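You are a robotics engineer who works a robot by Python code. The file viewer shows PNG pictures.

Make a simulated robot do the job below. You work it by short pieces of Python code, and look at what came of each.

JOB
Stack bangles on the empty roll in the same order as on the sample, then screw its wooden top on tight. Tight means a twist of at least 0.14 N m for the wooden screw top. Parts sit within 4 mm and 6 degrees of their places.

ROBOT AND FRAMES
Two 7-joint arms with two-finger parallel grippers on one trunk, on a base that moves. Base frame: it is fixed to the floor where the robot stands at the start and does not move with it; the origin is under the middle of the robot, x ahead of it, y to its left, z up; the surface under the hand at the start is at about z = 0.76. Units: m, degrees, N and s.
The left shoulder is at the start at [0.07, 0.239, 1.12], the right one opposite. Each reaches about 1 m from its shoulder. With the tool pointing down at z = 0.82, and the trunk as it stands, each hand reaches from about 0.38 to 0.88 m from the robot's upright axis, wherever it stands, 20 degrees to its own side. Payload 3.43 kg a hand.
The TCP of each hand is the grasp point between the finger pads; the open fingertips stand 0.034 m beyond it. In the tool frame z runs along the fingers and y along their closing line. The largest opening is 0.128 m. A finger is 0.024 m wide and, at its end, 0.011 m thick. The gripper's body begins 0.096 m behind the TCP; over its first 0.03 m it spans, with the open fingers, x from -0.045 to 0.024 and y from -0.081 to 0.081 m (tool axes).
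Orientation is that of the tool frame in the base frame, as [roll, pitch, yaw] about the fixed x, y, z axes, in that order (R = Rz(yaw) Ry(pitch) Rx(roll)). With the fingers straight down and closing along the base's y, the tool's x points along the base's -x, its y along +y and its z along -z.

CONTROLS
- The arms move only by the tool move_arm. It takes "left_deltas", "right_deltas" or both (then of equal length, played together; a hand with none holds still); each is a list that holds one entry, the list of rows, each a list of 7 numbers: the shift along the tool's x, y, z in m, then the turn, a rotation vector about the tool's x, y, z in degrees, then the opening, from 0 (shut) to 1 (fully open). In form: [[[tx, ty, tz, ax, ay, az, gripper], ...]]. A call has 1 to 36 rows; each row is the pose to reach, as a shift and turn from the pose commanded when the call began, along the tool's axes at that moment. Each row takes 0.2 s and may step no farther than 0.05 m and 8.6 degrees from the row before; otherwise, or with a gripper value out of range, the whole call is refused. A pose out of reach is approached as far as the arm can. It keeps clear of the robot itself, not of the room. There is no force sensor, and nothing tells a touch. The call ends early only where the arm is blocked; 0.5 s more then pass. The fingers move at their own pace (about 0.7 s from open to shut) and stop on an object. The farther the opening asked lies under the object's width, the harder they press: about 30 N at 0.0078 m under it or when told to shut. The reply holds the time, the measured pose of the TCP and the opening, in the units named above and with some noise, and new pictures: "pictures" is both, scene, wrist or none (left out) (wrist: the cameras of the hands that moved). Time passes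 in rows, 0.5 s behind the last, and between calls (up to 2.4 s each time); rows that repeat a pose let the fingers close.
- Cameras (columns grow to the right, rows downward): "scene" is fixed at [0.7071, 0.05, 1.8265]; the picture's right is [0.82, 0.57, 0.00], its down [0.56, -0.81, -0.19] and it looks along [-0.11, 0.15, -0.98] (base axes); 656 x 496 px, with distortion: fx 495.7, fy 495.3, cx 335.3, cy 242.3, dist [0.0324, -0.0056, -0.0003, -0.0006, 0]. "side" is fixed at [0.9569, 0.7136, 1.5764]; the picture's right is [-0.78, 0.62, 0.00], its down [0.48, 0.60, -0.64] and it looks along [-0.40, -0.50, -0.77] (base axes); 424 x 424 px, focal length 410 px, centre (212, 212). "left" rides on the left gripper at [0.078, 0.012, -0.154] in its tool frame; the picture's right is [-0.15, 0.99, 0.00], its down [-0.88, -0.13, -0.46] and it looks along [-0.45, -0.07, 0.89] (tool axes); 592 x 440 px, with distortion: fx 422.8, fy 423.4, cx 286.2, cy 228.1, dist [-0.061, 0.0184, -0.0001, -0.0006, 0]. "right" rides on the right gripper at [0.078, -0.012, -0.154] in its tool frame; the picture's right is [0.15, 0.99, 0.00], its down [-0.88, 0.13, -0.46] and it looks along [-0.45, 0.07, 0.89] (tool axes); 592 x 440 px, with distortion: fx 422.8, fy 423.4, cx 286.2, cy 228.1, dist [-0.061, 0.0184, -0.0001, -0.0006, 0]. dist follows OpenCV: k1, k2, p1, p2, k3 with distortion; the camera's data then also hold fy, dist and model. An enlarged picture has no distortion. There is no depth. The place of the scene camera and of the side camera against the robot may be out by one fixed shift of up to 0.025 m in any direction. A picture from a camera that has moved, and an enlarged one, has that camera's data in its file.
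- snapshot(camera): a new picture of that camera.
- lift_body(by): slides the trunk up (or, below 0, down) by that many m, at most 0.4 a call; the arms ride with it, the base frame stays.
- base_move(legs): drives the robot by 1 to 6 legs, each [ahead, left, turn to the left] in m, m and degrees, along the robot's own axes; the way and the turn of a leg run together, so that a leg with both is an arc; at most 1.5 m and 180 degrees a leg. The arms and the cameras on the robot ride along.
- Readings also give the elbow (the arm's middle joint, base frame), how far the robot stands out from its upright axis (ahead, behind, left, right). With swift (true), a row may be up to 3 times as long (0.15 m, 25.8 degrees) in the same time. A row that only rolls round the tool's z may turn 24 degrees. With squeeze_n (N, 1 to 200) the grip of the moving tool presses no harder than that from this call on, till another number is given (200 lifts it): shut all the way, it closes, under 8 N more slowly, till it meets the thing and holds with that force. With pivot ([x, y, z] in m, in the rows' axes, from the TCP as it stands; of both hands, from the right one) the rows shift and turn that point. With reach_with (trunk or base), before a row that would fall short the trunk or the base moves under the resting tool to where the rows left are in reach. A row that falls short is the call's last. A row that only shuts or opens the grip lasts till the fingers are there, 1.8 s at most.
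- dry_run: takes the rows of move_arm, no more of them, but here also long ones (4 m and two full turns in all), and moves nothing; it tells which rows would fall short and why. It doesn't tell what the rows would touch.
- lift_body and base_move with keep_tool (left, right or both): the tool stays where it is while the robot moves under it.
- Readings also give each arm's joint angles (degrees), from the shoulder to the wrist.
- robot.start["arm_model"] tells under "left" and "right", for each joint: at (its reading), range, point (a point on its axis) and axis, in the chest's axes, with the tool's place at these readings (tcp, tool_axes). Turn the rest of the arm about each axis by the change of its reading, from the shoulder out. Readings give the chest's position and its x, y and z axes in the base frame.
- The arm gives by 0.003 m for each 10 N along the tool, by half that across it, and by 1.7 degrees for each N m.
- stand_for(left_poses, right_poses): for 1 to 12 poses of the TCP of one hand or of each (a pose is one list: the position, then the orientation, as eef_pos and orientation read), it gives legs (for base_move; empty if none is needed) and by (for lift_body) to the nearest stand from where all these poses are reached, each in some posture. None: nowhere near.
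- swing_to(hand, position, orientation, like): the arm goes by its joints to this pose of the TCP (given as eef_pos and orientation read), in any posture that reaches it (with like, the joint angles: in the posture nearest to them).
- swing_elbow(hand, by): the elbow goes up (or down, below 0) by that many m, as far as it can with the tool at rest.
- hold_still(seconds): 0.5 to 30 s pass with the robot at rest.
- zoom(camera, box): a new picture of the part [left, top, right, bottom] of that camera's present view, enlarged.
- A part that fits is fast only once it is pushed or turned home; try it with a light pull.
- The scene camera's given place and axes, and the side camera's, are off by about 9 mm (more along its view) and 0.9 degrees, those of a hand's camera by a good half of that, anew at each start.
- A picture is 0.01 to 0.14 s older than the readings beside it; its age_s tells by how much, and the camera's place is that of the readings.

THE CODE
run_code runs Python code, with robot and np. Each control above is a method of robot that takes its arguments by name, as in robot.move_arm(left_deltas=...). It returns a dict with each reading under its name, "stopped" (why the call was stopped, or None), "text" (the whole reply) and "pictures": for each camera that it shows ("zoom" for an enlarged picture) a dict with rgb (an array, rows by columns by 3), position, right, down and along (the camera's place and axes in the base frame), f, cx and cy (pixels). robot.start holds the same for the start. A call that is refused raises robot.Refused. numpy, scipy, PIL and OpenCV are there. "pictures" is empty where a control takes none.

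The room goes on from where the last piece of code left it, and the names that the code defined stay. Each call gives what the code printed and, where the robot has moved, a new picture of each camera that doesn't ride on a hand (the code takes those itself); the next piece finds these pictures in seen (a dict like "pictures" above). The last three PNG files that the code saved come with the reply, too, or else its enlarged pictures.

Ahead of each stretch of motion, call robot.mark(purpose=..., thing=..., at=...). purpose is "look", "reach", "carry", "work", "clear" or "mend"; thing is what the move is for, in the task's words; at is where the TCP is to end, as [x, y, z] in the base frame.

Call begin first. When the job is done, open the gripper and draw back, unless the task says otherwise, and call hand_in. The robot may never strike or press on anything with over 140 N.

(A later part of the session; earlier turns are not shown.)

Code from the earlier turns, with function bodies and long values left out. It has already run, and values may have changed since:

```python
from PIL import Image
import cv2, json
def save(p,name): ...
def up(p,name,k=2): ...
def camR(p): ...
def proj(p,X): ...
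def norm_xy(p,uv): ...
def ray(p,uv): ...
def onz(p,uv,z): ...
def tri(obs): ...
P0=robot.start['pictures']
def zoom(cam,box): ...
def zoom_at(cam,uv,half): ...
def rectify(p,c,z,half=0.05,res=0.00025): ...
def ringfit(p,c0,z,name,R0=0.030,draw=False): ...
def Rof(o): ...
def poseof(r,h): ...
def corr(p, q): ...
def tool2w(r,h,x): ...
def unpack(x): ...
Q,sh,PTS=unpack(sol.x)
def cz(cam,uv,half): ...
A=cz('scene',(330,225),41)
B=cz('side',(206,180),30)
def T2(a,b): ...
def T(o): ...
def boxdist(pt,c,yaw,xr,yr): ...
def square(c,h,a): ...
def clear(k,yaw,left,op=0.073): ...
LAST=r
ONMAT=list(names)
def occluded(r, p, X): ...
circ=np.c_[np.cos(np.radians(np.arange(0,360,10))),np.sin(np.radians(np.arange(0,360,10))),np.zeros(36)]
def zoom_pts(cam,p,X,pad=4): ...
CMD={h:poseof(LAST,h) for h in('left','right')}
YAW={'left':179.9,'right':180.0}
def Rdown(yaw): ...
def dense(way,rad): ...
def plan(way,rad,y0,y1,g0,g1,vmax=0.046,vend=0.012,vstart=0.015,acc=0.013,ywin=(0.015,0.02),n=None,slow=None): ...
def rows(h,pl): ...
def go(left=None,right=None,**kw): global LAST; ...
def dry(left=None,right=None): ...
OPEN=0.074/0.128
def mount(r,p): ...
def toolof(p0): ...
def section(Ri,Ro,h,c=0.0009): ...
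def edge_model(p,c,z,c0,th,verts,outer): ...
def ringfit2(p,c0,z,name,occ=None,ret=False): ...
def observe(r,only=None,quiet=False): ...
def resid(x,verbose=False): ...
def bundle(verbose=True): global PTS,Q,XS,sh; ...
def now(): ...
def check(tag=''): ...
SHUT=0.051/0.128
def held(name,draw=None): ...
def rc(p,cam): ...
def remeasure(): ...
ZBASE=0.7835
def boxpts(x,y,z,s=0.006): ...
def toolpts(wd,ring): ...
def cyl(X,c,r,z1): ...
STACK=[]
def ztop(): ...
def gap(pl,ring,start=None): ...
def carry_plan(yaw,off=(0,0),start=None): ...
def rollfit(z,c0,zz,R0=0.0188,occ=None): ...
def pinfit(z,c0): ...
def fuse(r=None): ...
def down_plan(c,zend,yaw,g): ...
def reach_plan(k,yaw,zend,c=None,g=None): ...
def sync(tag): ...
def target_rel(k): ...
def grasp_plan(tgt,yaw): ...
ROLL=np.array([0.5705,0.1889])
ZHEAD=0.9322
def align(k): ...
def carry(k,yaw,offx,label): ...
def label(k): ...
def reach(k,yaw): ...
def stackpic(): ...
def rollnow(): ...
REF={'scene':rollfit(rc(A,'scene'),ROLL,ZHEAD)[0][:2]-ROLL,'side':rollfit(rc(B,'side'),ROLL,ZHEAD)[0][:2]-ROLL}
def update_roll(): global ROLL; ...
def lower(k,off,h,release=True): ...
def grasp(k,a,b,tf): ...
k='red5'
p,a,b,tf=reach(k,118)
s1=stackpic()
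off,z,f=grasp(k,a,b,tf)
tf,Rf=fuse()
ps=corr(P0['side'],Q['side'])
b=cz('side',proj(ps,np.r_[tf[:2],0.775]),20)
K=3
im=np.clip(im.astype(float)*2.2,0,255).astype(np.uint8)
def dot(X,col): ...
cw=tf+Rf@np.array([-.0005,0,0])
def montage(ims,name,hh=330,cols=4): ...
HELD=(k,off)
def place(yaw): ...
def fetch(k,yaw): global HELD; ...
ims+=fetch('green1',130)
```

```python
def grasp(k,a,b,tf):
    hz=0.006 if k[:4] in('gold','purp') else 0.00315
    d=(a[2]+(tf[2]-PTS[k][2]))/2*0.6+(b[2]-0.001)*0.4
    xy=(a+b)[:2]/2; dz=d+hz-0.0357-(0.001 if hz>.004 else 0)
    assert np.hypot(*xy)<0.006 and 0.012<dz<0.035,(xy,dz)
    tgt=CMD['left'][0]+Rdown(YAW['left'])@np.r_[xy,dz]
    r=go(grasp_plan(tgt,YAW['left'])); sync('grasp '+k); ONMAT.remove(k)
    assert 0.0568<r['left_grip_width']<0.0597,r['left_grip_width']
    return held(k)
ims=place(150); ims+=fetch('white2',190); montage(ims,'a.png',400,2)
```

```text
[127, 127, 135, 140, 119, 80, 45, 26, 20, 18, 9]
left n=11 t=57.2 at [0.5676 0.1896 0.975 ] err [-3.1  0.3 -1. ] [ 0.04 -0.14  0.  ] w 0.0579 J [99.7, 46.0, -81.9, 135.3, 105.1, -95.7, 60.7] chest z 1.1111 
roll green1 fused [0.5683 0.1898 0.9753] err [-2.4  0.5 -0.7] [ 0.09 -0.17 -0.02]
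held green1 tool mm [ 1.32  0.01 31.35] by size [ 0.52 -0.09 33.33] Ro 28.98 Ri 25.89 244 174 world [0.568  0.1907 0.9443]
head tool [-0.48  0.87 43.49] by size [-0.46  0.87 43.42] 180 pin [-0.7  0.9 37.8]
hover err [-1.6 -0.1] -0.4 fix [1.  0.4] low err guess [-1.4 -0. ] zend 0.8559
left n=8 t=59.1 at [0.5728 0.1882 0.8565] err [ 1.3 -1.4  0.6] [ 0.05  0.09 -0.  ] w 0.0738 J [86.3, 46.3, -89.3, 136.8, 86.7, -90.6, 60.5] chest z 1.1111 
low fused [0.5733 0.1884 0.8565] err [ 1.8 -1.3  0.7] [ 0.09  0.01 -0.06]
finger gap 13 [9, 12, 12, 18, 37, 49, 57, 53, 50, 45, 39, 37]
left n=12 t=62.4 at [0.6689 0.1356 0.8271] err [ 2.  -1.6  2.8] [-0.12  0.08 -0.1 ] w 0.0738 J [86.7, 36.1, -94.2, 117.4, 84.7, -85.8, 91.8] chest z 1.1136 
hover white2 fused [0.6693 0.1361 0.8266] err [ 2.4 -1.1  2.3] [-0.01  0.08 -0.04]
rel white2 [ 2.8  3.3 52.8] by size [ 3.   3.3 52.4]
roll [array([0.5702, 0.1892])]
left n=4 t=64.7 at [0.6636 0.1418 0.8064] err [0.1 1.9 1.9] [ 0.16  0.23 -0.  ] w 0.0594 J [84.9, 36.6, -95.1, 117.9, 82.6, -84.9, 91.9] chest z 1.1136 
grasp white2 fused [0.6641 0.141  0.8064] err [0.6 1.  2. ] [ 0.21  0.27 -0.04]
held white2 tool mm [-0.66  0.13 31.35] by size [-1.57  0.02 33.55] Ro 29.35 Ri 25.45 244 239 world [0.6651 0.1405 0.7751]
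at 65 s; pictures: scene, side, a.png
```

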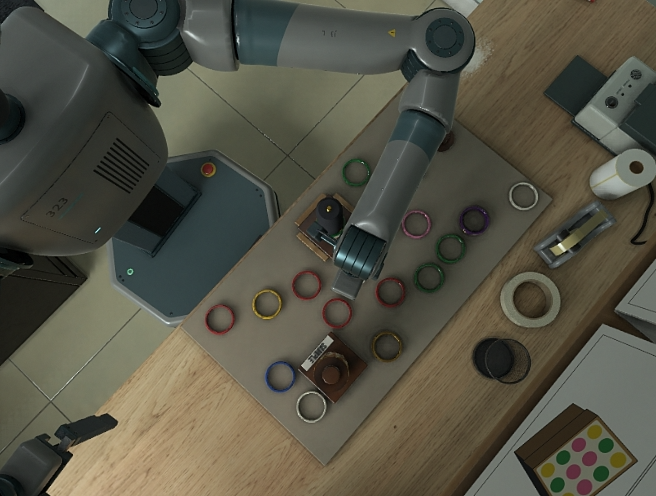

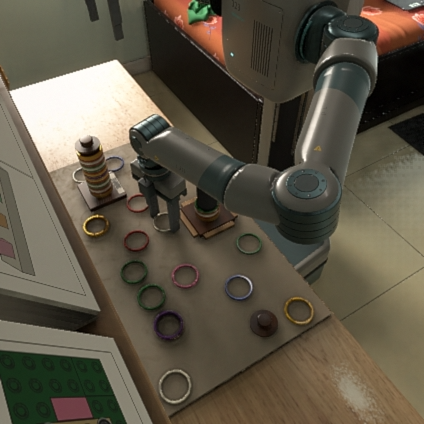

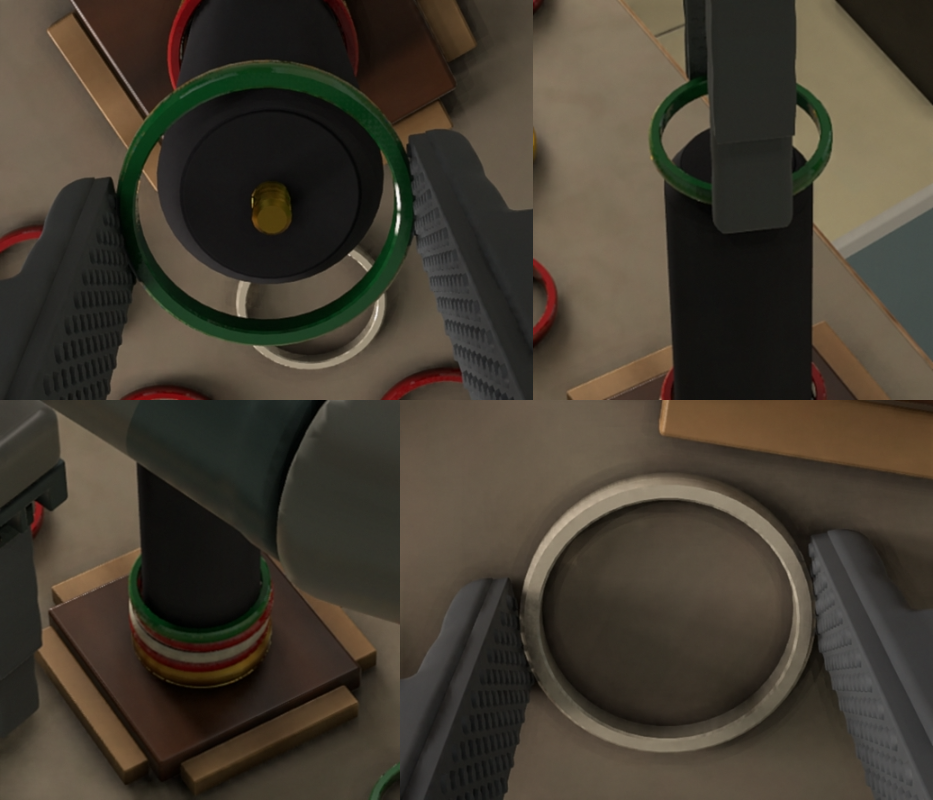

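```python
def lower(k,off,h,release=True):
    y=YAW['left']; R=Rdown(y); ring=np.array([off[0]-0.0011,0.00005,0])
    true=ROLL-(R@np.r_[h[:2],0])[:2]; eh=true-CMD['left'][0][:2]; want=ROLL-(R@ring)[:2]
    assert np.linalg.norm(want-true)<0.006 and abs(ring[0])<0.003,(want-true,ring)
    ez=(ZHEAD+h[2])-CMD['left'][0][2]
    el=0.4*eh+np.array([0,.0002])
    zend=max(0.8555,ztop()+0.0365+0.002)-np.clip(0.4*ez+0.0005,-0.003,0.0015)
    print('hover err',(eh*1e3).round(1),'%.1f'%(ez*1e3),'fix',((want-true)*1e3).round(1),'low err guess',(el*1e3).round(1),'zend %.4f'%zend)
    pl=down_plan(want,zend,y,SHUT); z0=CMD['left'][0][2]
    pl=[(np.r_[want-(eh+(el-eh)*min(1,0.25+(z0-p[2])/0.08)),p[2]],y,g) for p,y,g in pl]
    if release: pl+=[(pl[-1][0],y,OPEN)]
    r=go(pl); assert not r['stopped']; sync('low')
    if release: STACK.append(k)
    return r
ims=place(150); ims+=fetch('green2',130); montage(ims,'a.png',400,2)
```

```text
[27, 38, 48, 50, 49, 40, 22, 19, 19, 9]
left n=10 t=67.3 at [0.5687 0.1901 0.978 ] err [-0.4  0.3  2. ] [0.1  0.17 0.1 ] w 0.0594 J [100.2, 46.0, -82.5, 135.1, 105.6, -95.4, 60.5] chest z 1.1131 
roll white2 fused [0.5692 0.1897 0.9787] err [ 0.  -0.2  2.7] [0.13 0.11 0.11]
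held white2 tool mm [-0.64  0.1  31.35] by size [-1.53 -0.   33.49] Ro 29.47 Ri 25.35 212 152 world [0.5702 0.1891 0.9481]
head tool [-2.29  0.79 47.22] by size [-2.    0.82 46.48] 180 pin [-2.4  0.8 41.5]
hover err [-1.1 -0.3] 2.9 fix [0.7 0.5] low err guess [-0.5  0.1] zend 0.8578
left n=8 t=69.3 at [0.5687 0.1898 0.8594] err [-0.4 -0.2  1.6] [ 0.09 -0.05  0.1 ] w 0.0745 J [86.8, 46.5, -89.9, 137.6, 86.7, -90.3, 61.4] chest z 1.1131 
low fused [0.5689 0.1892 0.8598] err [-0.2 -0.7  2. ] [ 0.12 -0.09  0.09]
finger gap 18 [7, 13, 13, 17, 28, 45, 66, 71, 72, 64, 58, 57]
left n=12 t=72.2 at [0.5451 0.3198 0.8249] err [-3.   3.   0.6] [ 0.42 -0.04  0.2 ] w 0.0745 J [80.1, 68.7, -89.4, 139.7, 80.9, -87.4, 21.6] chest z 1.1152 
hover green2 fused [0.5459 0.3196 0.8258] err [-2.2  2.9  1.5] [ 0.33 -0.02  0.22]
rel green2 [-1.7  0.1 53.3] by size [-1.9  0.1 53.9]
roll [array([0.5704, 0.1887]), array([0.5704, 0.1888])]
left n=4 t=74.7 at [0.5491 0.3174 0.8058] err [-0.2  1.9  1.8] [-0.   0.   0.2] w 0.0580 J [77.7, 68.0, -90.3, 138.6, 78.0, -85.7, 21.4] chest z 1.1152 
grasp green2 fused [0.5491 0.317  0.8059] err [-0.2  1.5  1.9] [ 0.05 -0.05  0.17]
held green2 tool mm [ 3.08  0.17 31.35] by size [ 2.01  0.04 34.08] Ro 29.03 Ri 25.62 237 220 world [0.5473 0.319  0.7747]
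at 75 s; pictures: scene, side, a.png
```

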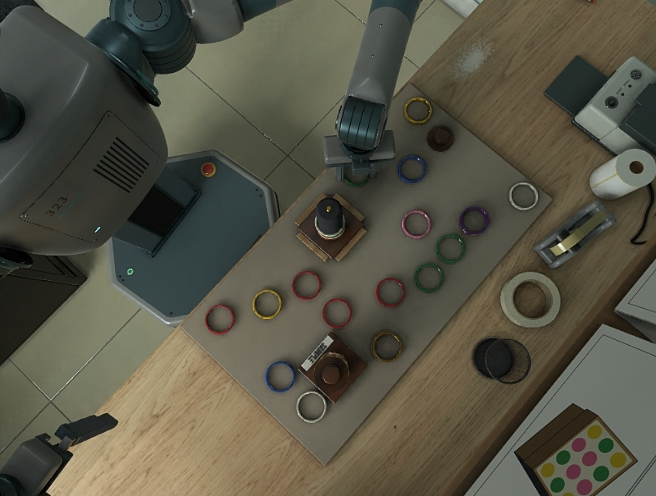

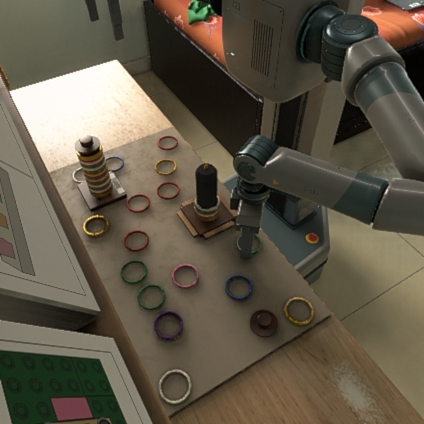

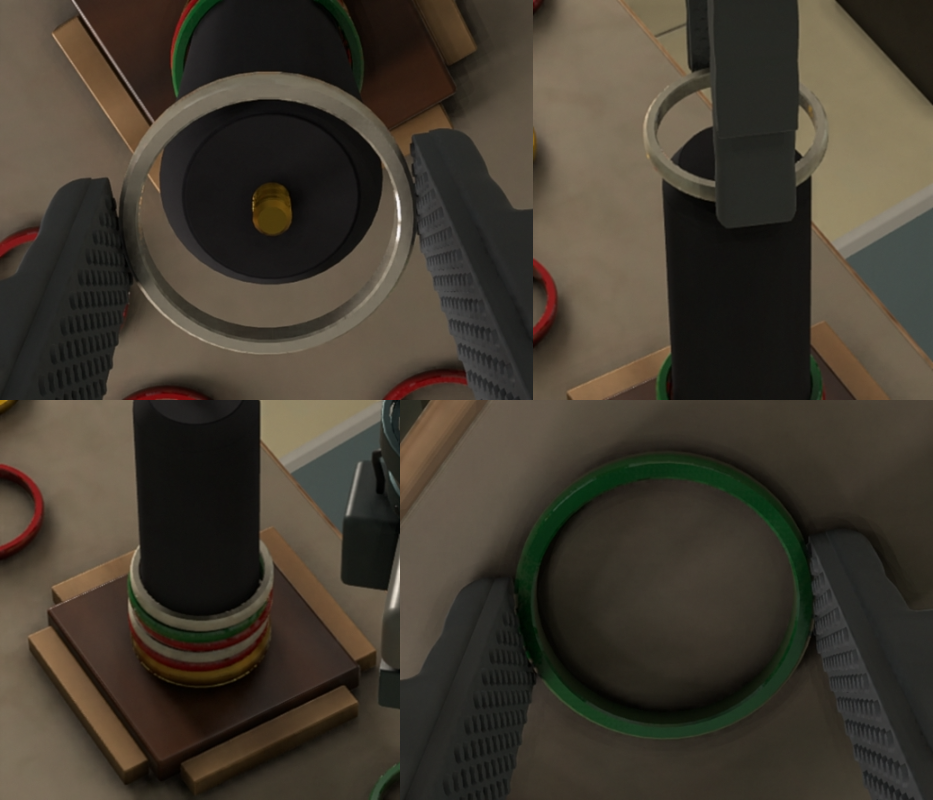

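```python
def grasp(k,a,b,tf):
    hz=0.006 if k[:4] in('gold','purp') else 0.00315
    d=(a[2]+(tf[2]-PTS[k][2]))/2*0.6+(b[2]-0.001)*0.4
    xy=(a+b)[:2]/2; dz=d+hz-0.0357-(0.001 if hz>.004 else 0)
    assert np.hypot(*xy)<0.006 and 0.012<dz<0.035,(xy,dz)
    eh=tf-CMD['left'][0]
    tgt=CMD['left'][0]+Rdown(YAW['left'])@np.r_[xy,dz]+np.r_[0.6*(eh[:2]-[-.0006,.0011]),0]
    r=go(grasp_plan(tgt,YAW['left'])); sync('grasp '+k); ONMAT.remove(k)
    assert 0.0568<r['left_grip_width']<0.0597,r['left_grip_width']
    return held(k)
def options(k,ys=range(90,291,10)):
    print(k.ljust(7),' '.join('%d:%d/%d'%(y,clear(k,y,ONMAT,.074)[0]*1e3,gap([(np.r_[PTS[k][:2],.805],y,OPEN)],False,(np.r_[PTS[k][:2],.86],y,OPEN))[0]) for y in ys))
options('red4')
ims=place(135); ims+=fetch('red4',110 if clear('red4',110,ONMAT,.074)[0]>.01 else 190); montage(ims,'a.png',400,2)
```

```text
red4    90:28/76 100:19/76 110:12/82 120:7/91 130:5/92 140:6/79 150:6/69 160:5/65 170:7/65 180:13/61 190:20/62 200:28/70 210:31/80 220:30/84 230:30/77 240:33/72 250:39/62 260:35/58 270:28/58 280:19/54 290:12/55
[56, 58, 69, 71, 68, 43, 23, 20, 19, 9]
left n=10 t=77.3 at [0.5722 0.1877 0.9765] err [0.1 0.7 0.5] [-0.   -0.14  0.  ] w 0.0575 J [98.8, 45.6, -81.2, 134.8, 104.8, -96.2, 45.6] chest z 1.1147 
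roll green2 fused [0.5721 0.1873 0.9771] err [-0.   0.3  1.1] [ 0.04 -0.2  -0.02]
held green2 tool mm [ 2.78  0.16 31.34] by size [ 1.56  0.   34.44] Ro 28.79 Ri 25.75 244 144 world [0.5702 0.189  0.9463]
head tool [ 1.95 -0.14 45.43] by size [ 1.9  -0.15 45.55] 180 pin [ 1.8 -0.1 39.7]
hover err [-0.3  0.5] 1.7 fix [-0.3  0. ] low err guess [-0.1  0.4] zend 0.8644
left n=8 t=79.1 at [0.5705 0.1869 0.8644] err [-1.1 -0.2 -0. ] [-0.    0.14  0.  ] w 0.0736 J [87.9, 46.0, -89.3, 136.9, 88.3, -90.6, 46.0] chest z 1.111 
low fused [0.5714 0.1867 0.865 ] err [-0.3 -0.4  0.6] [ 0.08  0.09 -0.01]
finger gap 13 [7, 13, 13, 20, 30, 47, 75, 100, 107, 98, 88, 84, 83]
left n=13 t=82.4 at [0.7496 0.1459 0.8264] err [-1.   1.9  2.1] [-0.   0.   0.3] w 0.0736 J [83.7, 33.5, -88.7, 102.1, 84.2, -88.9, -0.9] chest z 1.113 
hover red4 fused [0.7496 0.1448 0.8263] err [-1.   0.8  2. ] [ 0.03 -0.06  0.29]
rel red4 [ 0.7 -0.9 52.8] by size [ 0.3 -0.9 54.1]
roll [array([0.5704, 0.1887])]
left n=4 t=84.5 at [0.7488 0.1445 0.8056] err [-0.5  0.5  1.7] [ 0.03 -0.09  0.4 ] w 0.0594 J [81.9, 33.4, -89.3, 101.9, 82.5, -87.6, -1.0] chest z 1.113 
grasp red4 fused [0.7485 0.1443 0.806 ] err [-0.8  0.3  2.1] [ 0.03 -0.08  0.34]
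held red4 tool mm [ 1.18  0.09 31.35] by size [-0.02 -0.06 34.33] Ro 28.99 Ri 25.59 244 233 world [0.748  0.1453 0.775 ]
at 85 s; pictures: scene, side, a.png
```

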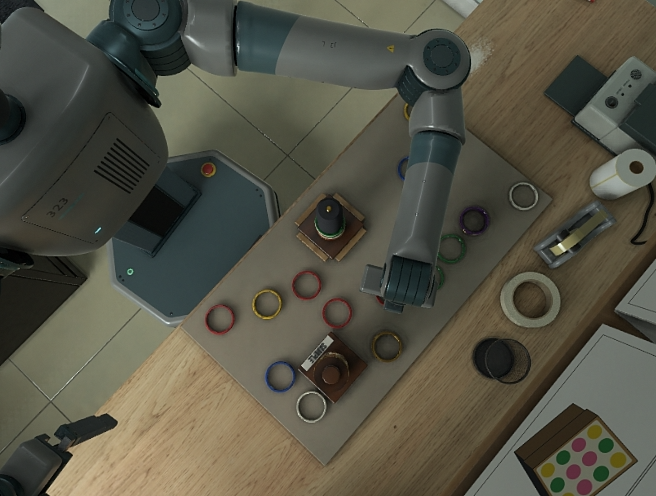

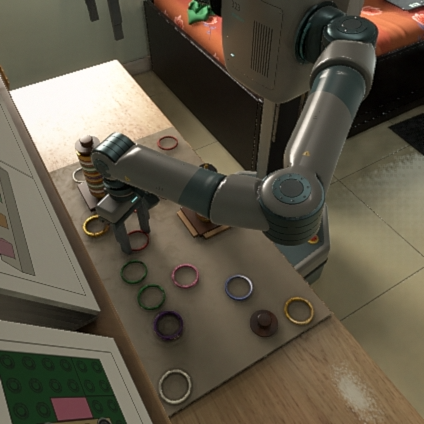

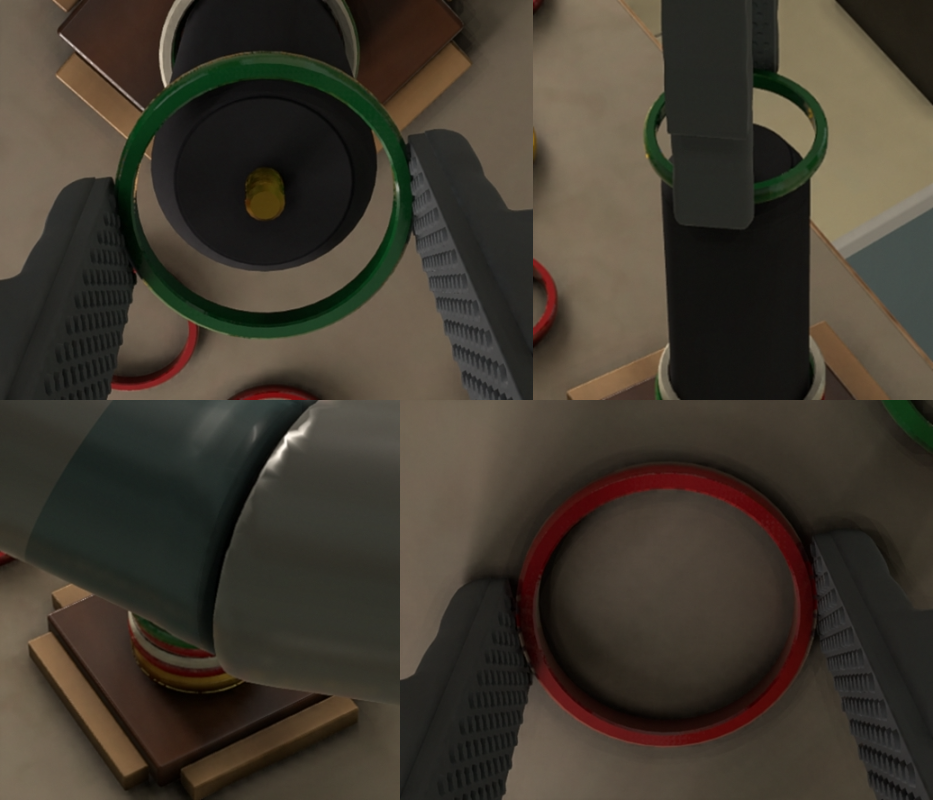

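```python
ims=place(125); ims+=fetch('yellow2',135); montage(ims,'a.png',400,2); options('purple')
```

```text
[82, 84, 97, 111, 104, 73, 44, 24, 20, 18, 10]
left n=11 t=87.2 at [0.5698 0.1897 0.9772] err [-0.9  1.5  1.2] [-0.   0.   0.2] w 0.0595 J [98.6, 45.7, -80.3, 135.0, 105.4, -96.9, 35.9] chest z 1.1123 
roll red4 fused [0.5695 0.1894 0.9772] err [-1.2  1.1  1.2] [ 0.1  -0.01  0.08]
held red4 tool mm [ 0.85  0.18 31.35] by size [-0.56  0.01 34.84] Ro 28.87 Ri 25.56 243 167 world [0.5689 0.1899 0.9458]
head tool [-0.37  0.67 44.97] by size [-0.69  0.64 45.79] 180 pin [-0.5  0.7 39.3]
hover err [-1.2  0.6] 1.7 fix [0.7 0.1] low err guess [-0.5  0.4] zend 0.8707
left n=8 t=89.1 at [0.5706 0.1892 0.872 ] err [-0.1  0.7  1.3] [-0.22 -0.03  0.1 ] w 0.0744 J [86.7, 46.5, -86.7, 137.3, 89.0, -92.1, 35.9] chest z 1.1123 
low fused [0.5708 0.1891 0.872 ] err [0.1 0.7 1.3] [-0.22 -0.05  0.14]
finger gap 29 [7, 13, 13, 21, 29, 47, 77, 115, 154, 192, 223, 237, 229, 225, 224, 224]
left n=16 t=93.6 at [0.5791 0.5103 0.8258] err [-1.9  0.5  1.5] [-0.07  0.07  0.1 ] w 0.0744 J [76.4, 86.3, -84.6, 119.1, 85.1, -83.3, -11.8] chest z 1.1163 
hover yellow2 fused [0.5802 0.51   0.8261] err [-0.8  0.2  1.8] [ 0.02 -0.01  0.11]
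rel yellow2 [ 0.7  0.3 52.9] by size [ 0.1  0.2 54.6]
roll [array([0.5705, 0.1889]), array([0.5706, 0.1889])]
left n=4 t=95.8 at [0.581  0.5103 0.8058] err [0.2 0.6 2.1] [-0.07  0.07  0.1 ] w 0.0596 J [74.3, 85.8, -85.6, 118.5, 83.4, -80.7, -11.6] chest z 1.1163 
grasp yellow2 fused [0.5813 0.5104 0.8063] err [0.5 0.7 2.5] [0.   0.03 0.07]
held yellow2 tool mm [ 1.69  0.18 31.35] by size [ 0.48  0.04 34.38] Ro 29.07 Ri 25.49 245 221 world [0.5806 0.512  0.7754]
purple  90:41/198 100:34/193 110:27/191 120:20/193 130:12/195 140:4/192 150:0/192 160:-2/196 170:-1/203 180:-1/199 190:-2/188 200:0/180 210:6/177 220:14/176 230:22/172 240:29/173 250:35/178 260:42/188 270:41/198 280:34/193 290:27/191
at 96 s; pictures: scene, side, a.png
```

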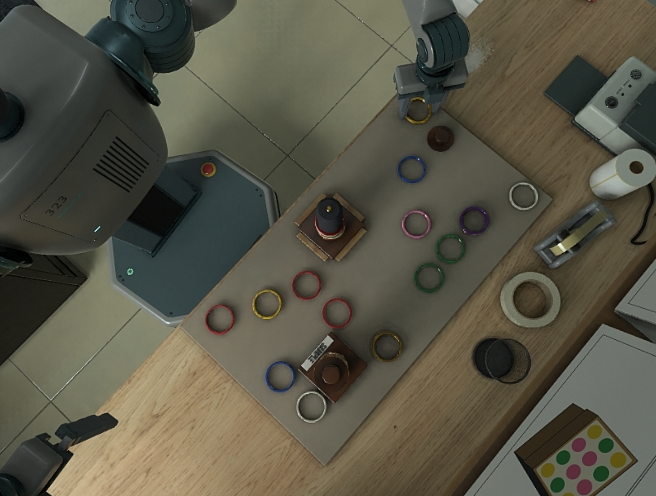

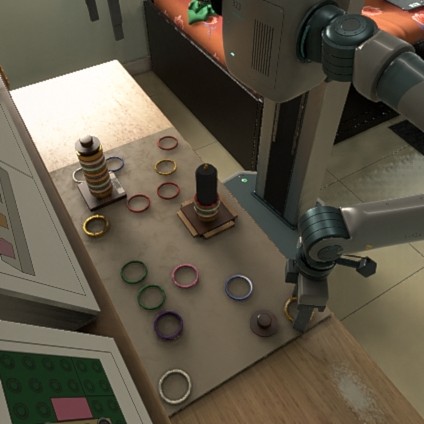

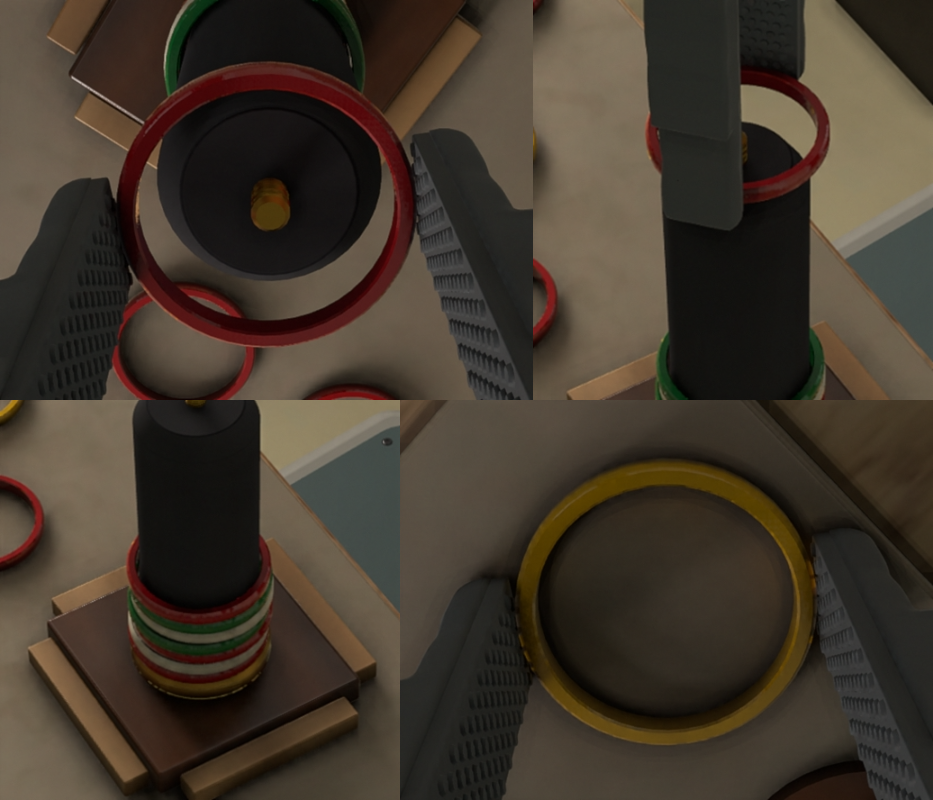

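```python
def ztop(): return ZBASE+sum(0.012 if k[:4] in('gold','purp') else 0.0064 for k in STACK)
ims=place(128); ims+=fetch('purple',120); montage(ims,'a.png',400,2); options('yellow1')
```

```text
[223, 224, 229, 237, 220, 186, 147, 108, 71, 42, 22, 19, 19, 9]
left n=14 t=100.0 at [0.5717 0.19   0.979 ] err [0.5 2.  3. ] [ 0.28 -0.03  0.1 ] w 0.0593 J [98.6, 45.4, -80.5, 134.4, 105.1, -97.1, 38.6] chest z 1.1139 
roll yellow2 fused [0.5726 0.1886 0.9792] err [1.4 0.6 3.2] [ 0.33 -0.12  0.06]
held yellow2 tool mm [ 1.72  0.21 31.36] by size [ 1.18  0.15 32.7 ] Ro 29.12 Ri 25.93 246 173 world [0.5727 0.189  0.948 ]
head tool [ 2.46 -1.33 47.19] by size [ 2.29 -1.35 47.66] 180 pin [ 2.4 -1.3 41.5]
hover err [ 1.8 -0.2] 3.7 fix [-2.2  0.5] low err guess [0.7 0.1] zend 0.8773
left n=7 t=101.6 at [0.571  0.1895 0.879 ] err [0.8 1.2 1.7] [ 0.14 -0.02  0.2 ] w 0.0745 J [87.4, 46.3, -86.5, 137.3, 89.8, -92.5, 39.1] chest z 1.114 
low fused [0.5712 0.189  0.8791] err [1.  0.7 1.8] [ 0.12 -0.08  0.15]
finger gap 21 [6, 12, 12, 20, 23, 44, 78, 119, 159, 191, 209, 201, 196, 194, 194]
left n=15 t=105.2 at [0.8111 0.3679 0.8253] err [-1.  -0.1  1. ] [ 0.1  -0.17  0.1 ] w 0.0745 J [82.3, 50.1, -85.3, 87.5, 84.8, -88.4, -22.5] chest z 1.1111 
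hover purple fused [0.8108 0.3682 0.8252] err [-1.2  0.2  0.9] [ 0.15 -0.24  0.07]
rel purple [ 0.8  0.7 49. ] by size [ 0.1  0.6 50.8]
roll [array([0.5705, 0.1889]), array([0.5706, 0.1889])]
left n=4 t=107.9 at [0.8123 0.3695 0.8066] err [0.3 1.3 0.9] [-0.01  0.22  0.1 ] w 0.0589 J [81.4, 49.6, -86.7, 86.3, 84.5, -86.4, -23.1] chest z 1.1133 
grasp purple fused [0.8126 0.3696 0.8066] err [0.5 1.4 0.9] [0.1  0.13 0.07]
held purple tool mm [ 1.77  0.18 28.51] by size [-0.07 -0.05 33.05] Ro 28.61 Ri 25.50 218 183 world [0.8121 0.3714 0.778 ]
yellow1 90:35/70 100:26/68 110:19/71 120:13/78 130:9/89 140:8/102 150:10/100 160:8/99 170:9/102 180:13/102 190:19/99 200:26/100 210:35/93 220:42/82 230:48/73 240:55/69 250:48/69 260:42/72 270:35/70 280:26/68 290:19/71
at 108 s; pictures: scene, side, a.png
```

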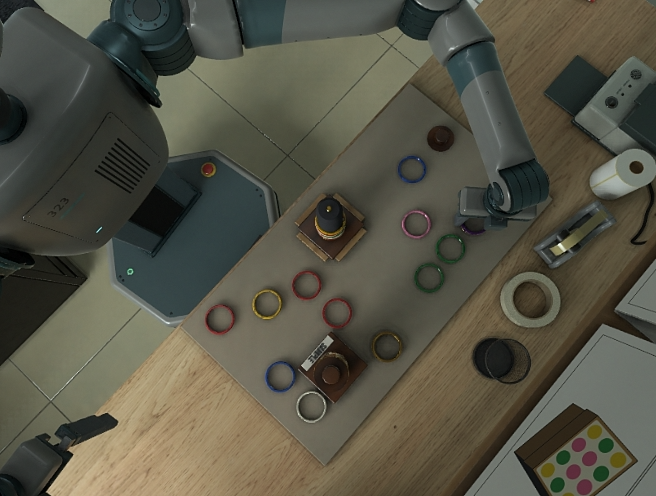

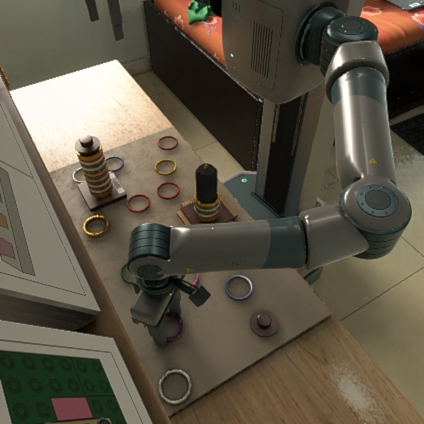

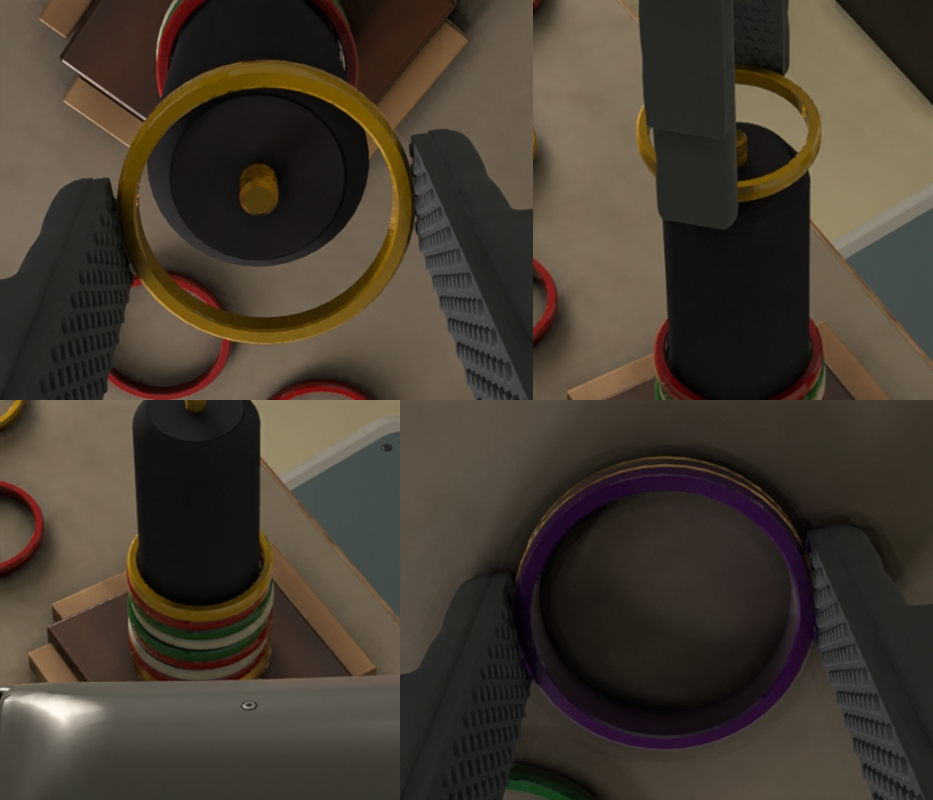

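```python
ims=place(125); ims+=fetch('yellow1',116); montage(ims,'a.png',400,2); options('red2'); options('red3')
```

```text
[194, 194, 201, 211, 190, 153, 112, 71, 41, 23, 20, 18, 9]
left n=13 t=111.1 at [0.5715 0.1881 0.977 ] err [0.3 0.2 1. ] [ 0.2  -0.11  0.2 ] w 0.0586 J [98.4, 45.5, -80.1, 134.5, 105.2, -97.2, 35.6] chest z 1.1128 
roll purple fused [0.572  0.1883 0.9777] err [0.8 0.4 1.7] [ 0.18 -0.17  0.16]
held purple tool mm [ 1.39  0.19 28.5 ] by size [-0.45 -0.04 33.  ] Ro 28.52 Ri 25.60 242 166 world [0.572  0.1898 0.9498]
head tool [ 1.61 -1.46 46.13] by size [ 1.51 -1.47 46.4 ] 180 pin [ 1.4 -1.4 40.4]
hover err [1.4 0.5] 2.5 fix [-2.   0.2] low err guess [0.6 0.4] zend 0.8837
left n=7 t=112.9 at [0.5694 0.1893 0.8876] err [-0.7  1.1  3.9] [-0.06  0.08  0.1 ] w 0.0737 J [88.3, 46.4, -85.5, 137.3, 91.6, -93.1, 36.2] chest z 1.1128 
low fused [0.5703 0.1891 0.8879] err [0.2 0.9 4.2] [-0.03  0.02  0.15]
finger gap 15 [5, 12, 12, 26, 38, 63, 100, 103, 100, 82, 75, 74, 74]
left n=13 t=116.0 at [ 0.5537 -0.021   0.8244] err [-1.7 -1.7  0.1] [ 0.22 -0.   -0.  ] w 0.0737 J [86.9, 13.2, -95.5, 124.4, 83.9, -86.8, 47.7] chest z 1.1116 
hover yellow1 fused [ 0.5543 -0.0205  0.8247] err [-1.1 -1.2  0.3] [0.21 0.02 0.04]
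rel yellow1 [ 0.5  0.9 51.5] by size [ 1.   1.  50.2]
roll []
left n=4 t=118.3 at [ 0.5534 -0.02    0.8069] err [-2.2 -0.4  0.5] [-0.05 -0.13  0.1 ] w 0.0597 J [85.2, 13.4, -96.9, 124.0, 81.4, -86.0, 47.4] chest z 1.1116 
grasp yellow1 fused [ 0.5543 -0.02    0.807 ] err [-1.3 -0.4  0.7] [-0.01 -0.17  0.08]
Traceback (most recent call last):
  File "code45", line 2, in <module>
    ims=place(125); ims+=fetch('yellow1',116); montage(ims,'a.png',400,2); options('red2'); options('red3')
                         ~~~~~^^^^^^^^^^^^^^^
  File "code39", line 15, in fetch
    off,z,f=grasp(k,a,b,tf); HELD=(k,off); return [s1,z]
            ~~~~~^^^^^^^^^^
  File "code42", line 10, in grasp
    assert 0.0568<r['left_grip_width']<0.0597,r['left_grip_width']
           ^^^^^^^^^^^^^^^^^^^^^^^^^^^^^^^^^^
AssertionError: 0.0597
at 118 s; pictures: scene, side, 386_zoom.png, 387_zoom.png, 388_zoom.png
```

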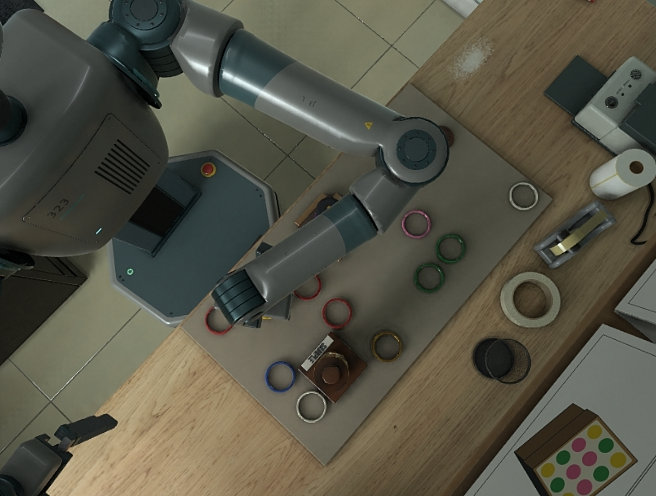

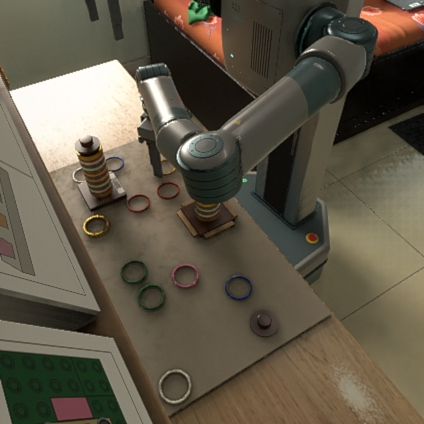

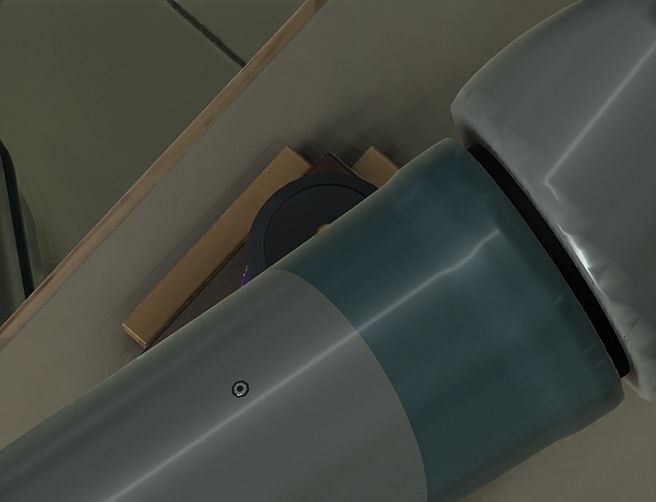

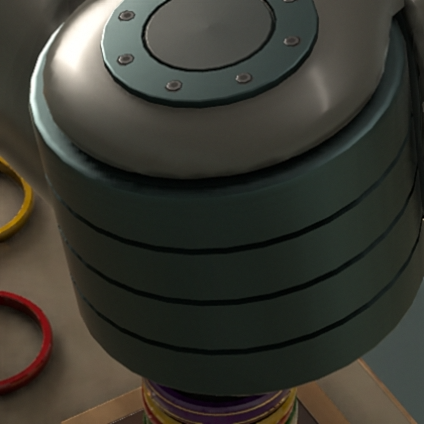

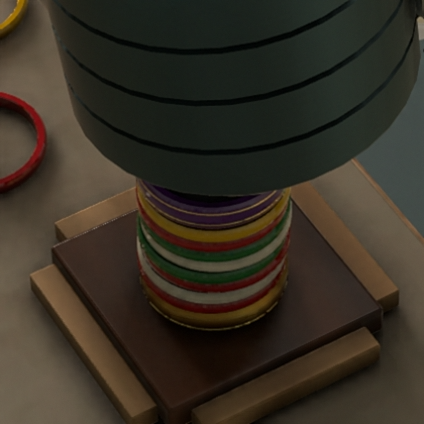

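```python
print(LAST['left_elbow'],LAST['left_joint angles'])
def grasp(k,a,b,tf):
    hz=0.006 if k[:4] in('gold','purp') else 0.00315
    d=(a[2]+(tf[2]-PTS[k][2]))/2*0.7+(b[2]-0.001)*0.3
    xy=(a+b)[:2]/2; dz=d+hz-0.0353-(0.001 if hz>.004 else 0)
    assert np.hypot(*xy)<0.006 and 0.012<dz<0.035,(xy,dz)
    eh=tf-CMD['left'][0]
    tgt=CMD['left'][0]+Rdown(YAW['left'])@np.r_[xy,dz]+np.r_[0.5*(eh[:2]-[-.0006,.0009]),0]
    r=go(grasp_plan(tgt,YAW['left'])); sync('grasp '+k); ONMAT.remove(k); print('elbow',r['left_elbow'])
    assert 0.0568<r['left_grip_width']<0.0605,r['left_grip_width']
    return held(k)
off,z,f=held('yellow1'); HELD=('yellow1',off); up(z,'a.png',1.3); options('red2'); options('red3')
```

```text
[0.6462, 0.3071, 1.0738] [85.2, 13.4, -96.9, 124.0, 81.4, -86.0, 47.4]
held yellow1 tool mm [ 1.52  0.02 31.35] by size [ 1.3  -0.01 31.9 ] Ro 28.12 Ri 27.17 247 125 world [ 0.5546 -0.0186  0.7758]
red2    90:5/23 100:4/21 110:8/21 120:13/19 130:21/23 140:16/35 150:14/43 160:13/31 170:14/25 180:14/25 190:13/28 200:15/27 210:17/24 220:17/28 230:10/37 240:6/50 250:4/57 260:5/59 270:5/60 280:4/63 290:8/62
red3    90:5/27 100:4/26 110:8/28 120:13/29 130:21/28 140:22/26 150:16/27 160:9/26 170:2/13 180:0/0 190:0/-9 200:0/-7 210:0/-5 220:0/-7 230:0/-9 240:1/-1 250:4/12 260:5/26 270:5/19 280:4/12 290:8/-3
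at 118 s; pictures: a.png
```

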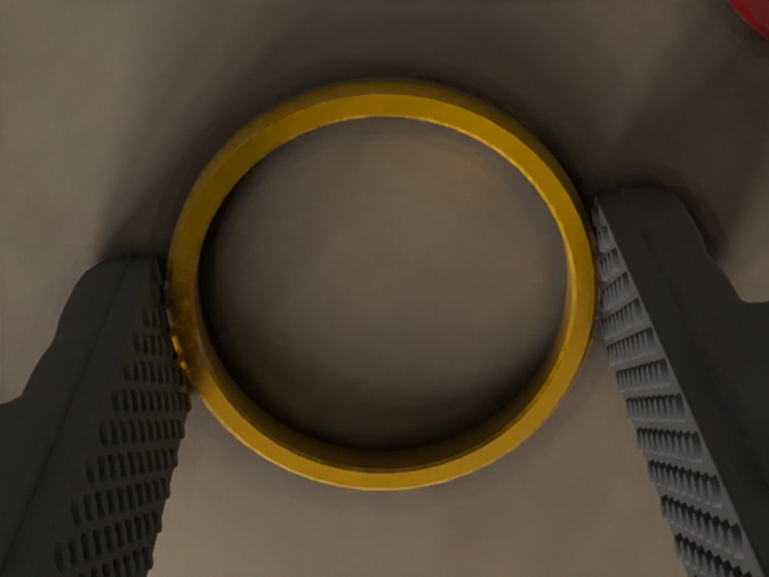

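```python
def place(yaw):
    k,off0=HELD
    off,h,z=carry(k,yaw,off0[0]-0.0011+0.0002,label(k)); s=cz('side',(206,175),30)
    global PEND; PEND=(k,off,h,z,s)
    assert abs(off[0]-off0[0])<0.0015 and LAST['left_grip_width']>0.0565,(off,off0)
    lower(k,off,h); return [z,s]
ims=place(128); ims+=fetch('red2',136); montage(ims,'a.png',400,2); options('green3'); options('green4')
```

```text
[74, 74, 85, 107, 116, 84, 48, 25, 20, 18, 10]
left n=11 t=121.2 at [0.5703 0.1897 0.9782] err [-0.6  1.3  2.2] [ 0.28 -0.03  0.3 ] w 0.0589 J [97.9, 45.4, -79.8, 134.6, 104.9, -97.5, 39.0] chest z 1.114 
roll yellow1 fused [0.5712 0.1893 0.9788] err [0.2 0.9 2.8] [ 0.32 -0.1   0.29]
held yellow1 tool mm [ 2.99  0.27 31.36] by size [ 2.13  0.16 33.56] Ro 29.00 Ri 25.80 244 170 world [0.5705 0.1915 0.948 ]
head tool [ 1.61 -0.82 47.18] by size [ 1.73 -0.8  46.84] 174 pin [ 1.5 -0.8 41.5]
hover err [ 1.3 -0.3] 3.2 fix [-0.6 -0.7] low err guess [0.5 0.1] zend 0.8957
left n=7 t=123.0 at [0.571  0.1892 0.896 ] err [-0.2  1.9  0.3] [-0.02 -0.14  0.3 ] w 0.0741 J [88.6, 46.3, -84.7, 137.1, 92.2, -93.6, 39.3] chest z 1.114 
low fused [0.5715 0.1891 0.8955] err [ 0.3  1.8 -0.2] [ 0.02 -0.2   0.33]
finger gap 18 [6, 12, 16, 31, 42, 63, 74, 72, 70, 64, 52, 44]
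left n=12 t=126.0 at [0.6018 0.0578 0.8244] err [ 1.9 -0.1  0.1] [ 0.14  0.   -0.  ] w 0.0741 J [86.0, 25.6, -94.0, 124.7, 83.6, -87.4, 55.5] chest z 1.1124 
hover red2 fused [0.6016 0.0572 0.8249] err [ 1.7 -0.7  0.6] [ 0.13 -0.05  0.01]
rel red2 [ 2.9  0.6 52. ] by size [ 2.5  0.5 53. ]
roll []
left n=4 t=128.4 at [0.5998 0.0596 0.8048] err [0.3 0.2 0.1] [ 0.21  0.22 -0.1 ] w 0.0590 J [84.2, 25.8, -95.2, 124.3, 81.4, -86.7, 55.0] chest z 1.1124 
grasp red2 fused [0.5997 0.0591 0.8055] err [ 0.3 -0.3  0.8] [ 0.21  0.19 -0.12]
elbow [0.6173, 0.3968, 1.0705]
held red2 tool mm [ 1.78  0.12 31.36] by size [ 0.6  -0.02 34.32] Ro 28.97 Ri 25.61 243 213 world [0.5984 0.06   0.7748]
green3  90:8/144 100:6/143 110:8/146 120:12/145 130:14/143 140:6/144 150:0/149 160:-3/158 170:-2/151 180:-2/140 190:-3/133 200:-1/131 210:3/130 220:10/126 230:15/128 240:10/135 250:6/147 260:7/148 270:8/144 280:6/143 290:8/146
green4  90:42/122 100:36/123 110:29/120 120:22/121 130:14/125 140:6/133 150:0/132 160:-3/120 170:-2/112 180:-2/108 190:-3/108 200:-1/104 210:3/104 220:10/111 230:19/121 240:26/127 250:32/122 260:39/120 270:42/122 280:36/123 290:29/120
at 128 s; pictures: scene, side, a.png
```

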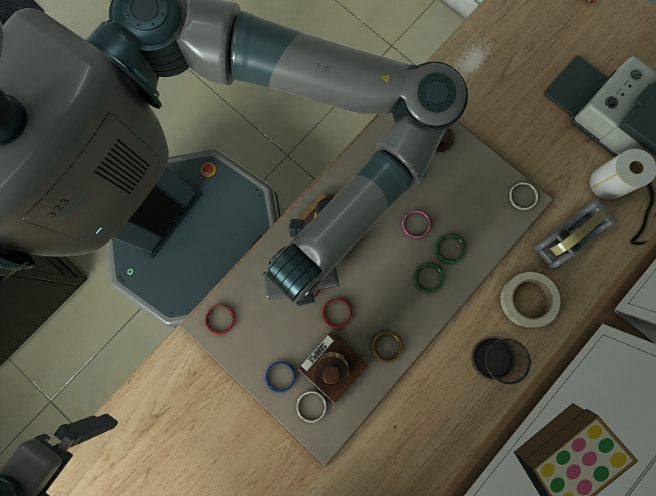

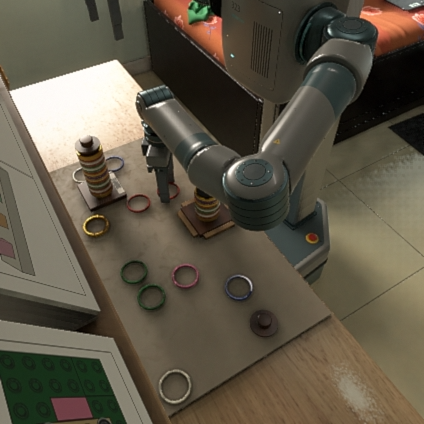

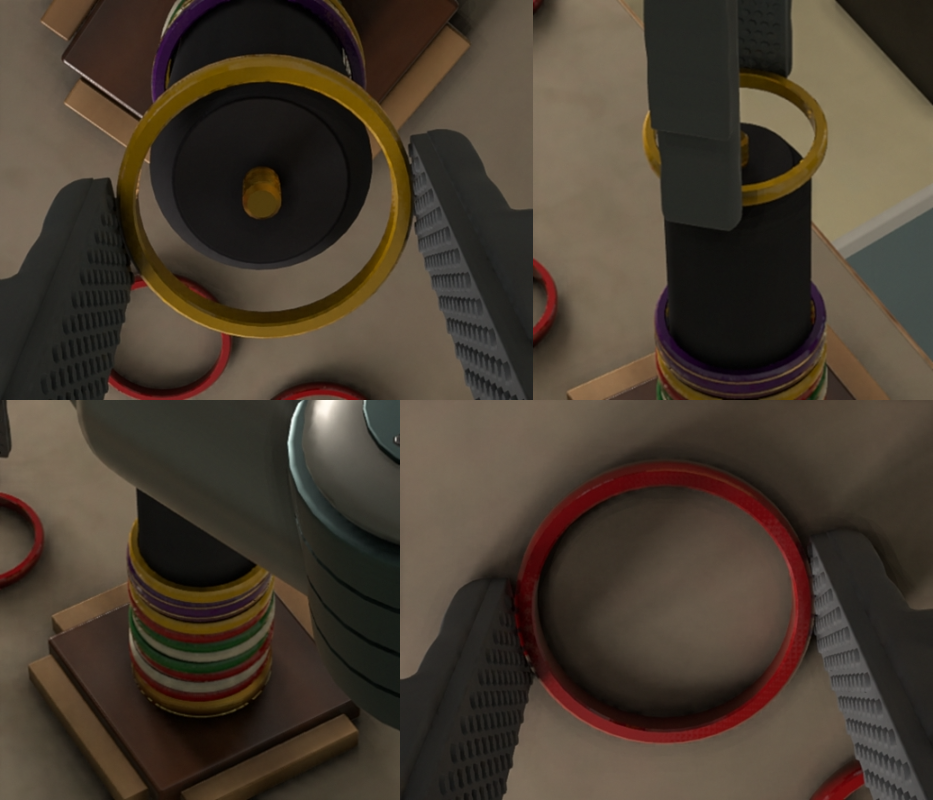

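```python
ims=place(128); ims+=fetch('green4',120); montage(ims,'a.png',400,2)
```

```text
[33, 54, 71, 73, 71, 45, 24, 20, 18, 9]
left n=10 t=130.9 at [0.5692 0.1887 0.9798] err [-1.9  0.5  3.8] [ 0.06 -0.08  0.1 ] w 0.0589 J [98.1, 45.7, -79.5, 134.7, 105.5, -97.5, 38.7] chest z 1.1136 
roll red2 fused [0.5702 0.1888 0.9793] err [-0.9  0.6  3.3] [ 0.12 -0.05  0.09]
held red2 tool mm [ 1.51  0.12 31.35] by size [ 0.37 -0.02 34.2 ] Ro 28.93 Ri 25.68 246 163 world [0.5703 0.1902 0.9474]
head tool [ 0.52 -0.3  46.5 ] by size [ 0.04 -0.36 47.77] 180 pin [ 0.4 -0.3 40.8]
hover err [-0.2  0.7] 3.5 fix [-0.2 -0.4] low err guess [-0.1  0.5] zend 0.9021
left n=6 t=132.4 at [0.5709 0.1882 0.9033] err [0.1 0.2 1.2] [-0.24 -0.18  0.1 ] w 0.0740 J [90.5, 46.2, -85.1, 137.2, 93.8, -93.2, 39.3] chest z 1.1139 
low fused [0.5706 0.1878 0.9039] err [-0.2 -0.2  1.8] [-0.15 -0.19  0.1 ]
finger gap 23 [6, 12, 16, 23, 35, 64, 102, 131, 144, 134, 126, 123, 123]
left n=13 t=135.6 at [0.8012 0.215  0.827 ] err [1.  0.9 2.7] [ 0.19 -0.12  0.2 ] w 0.0740 J [83.7, 37.5, -87.6, 92.9, 84.6, -88.7, -4.3] chest z 1.112 
hover green4 fused [0.8011 0.2141 0.827 ] err [0.9 0.1 2.6] [ 0.17 -0.19  0.19]
rel green4 [ 2.2 -0.9 53.5] by size [ 1.4 -1.  55.7]
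roll [array([0.5704, 0.1894]), array([0.5704, 0.1895])]
left n=4 t=137.9 at [0.7989 0.2159 0.8068] err [-0.3  1.1  4.2] [ 0.05 -0.09  0.3 ] w 0.0594 J [81.8, 37.6, -87.9, 92.5, 83.2, -87.2, -4.6] chest z 1.1134 
grasp green4 fused [0.7989 0.216  0.8068] err [-0.3  1.2  4.2] [ 0.04 -0.1   0.2 ]
elbow [0.5781, 0.4754, 1.066]
held green4 tool mm [ 0.46  0.19 31.35] by size [-0.83  0.04 34.52] Ro 28.91 Ri 25.61 243 209 world [0.7989 0.2166 0.7754]
at 138 s; pictures: scene, side, a.png
```

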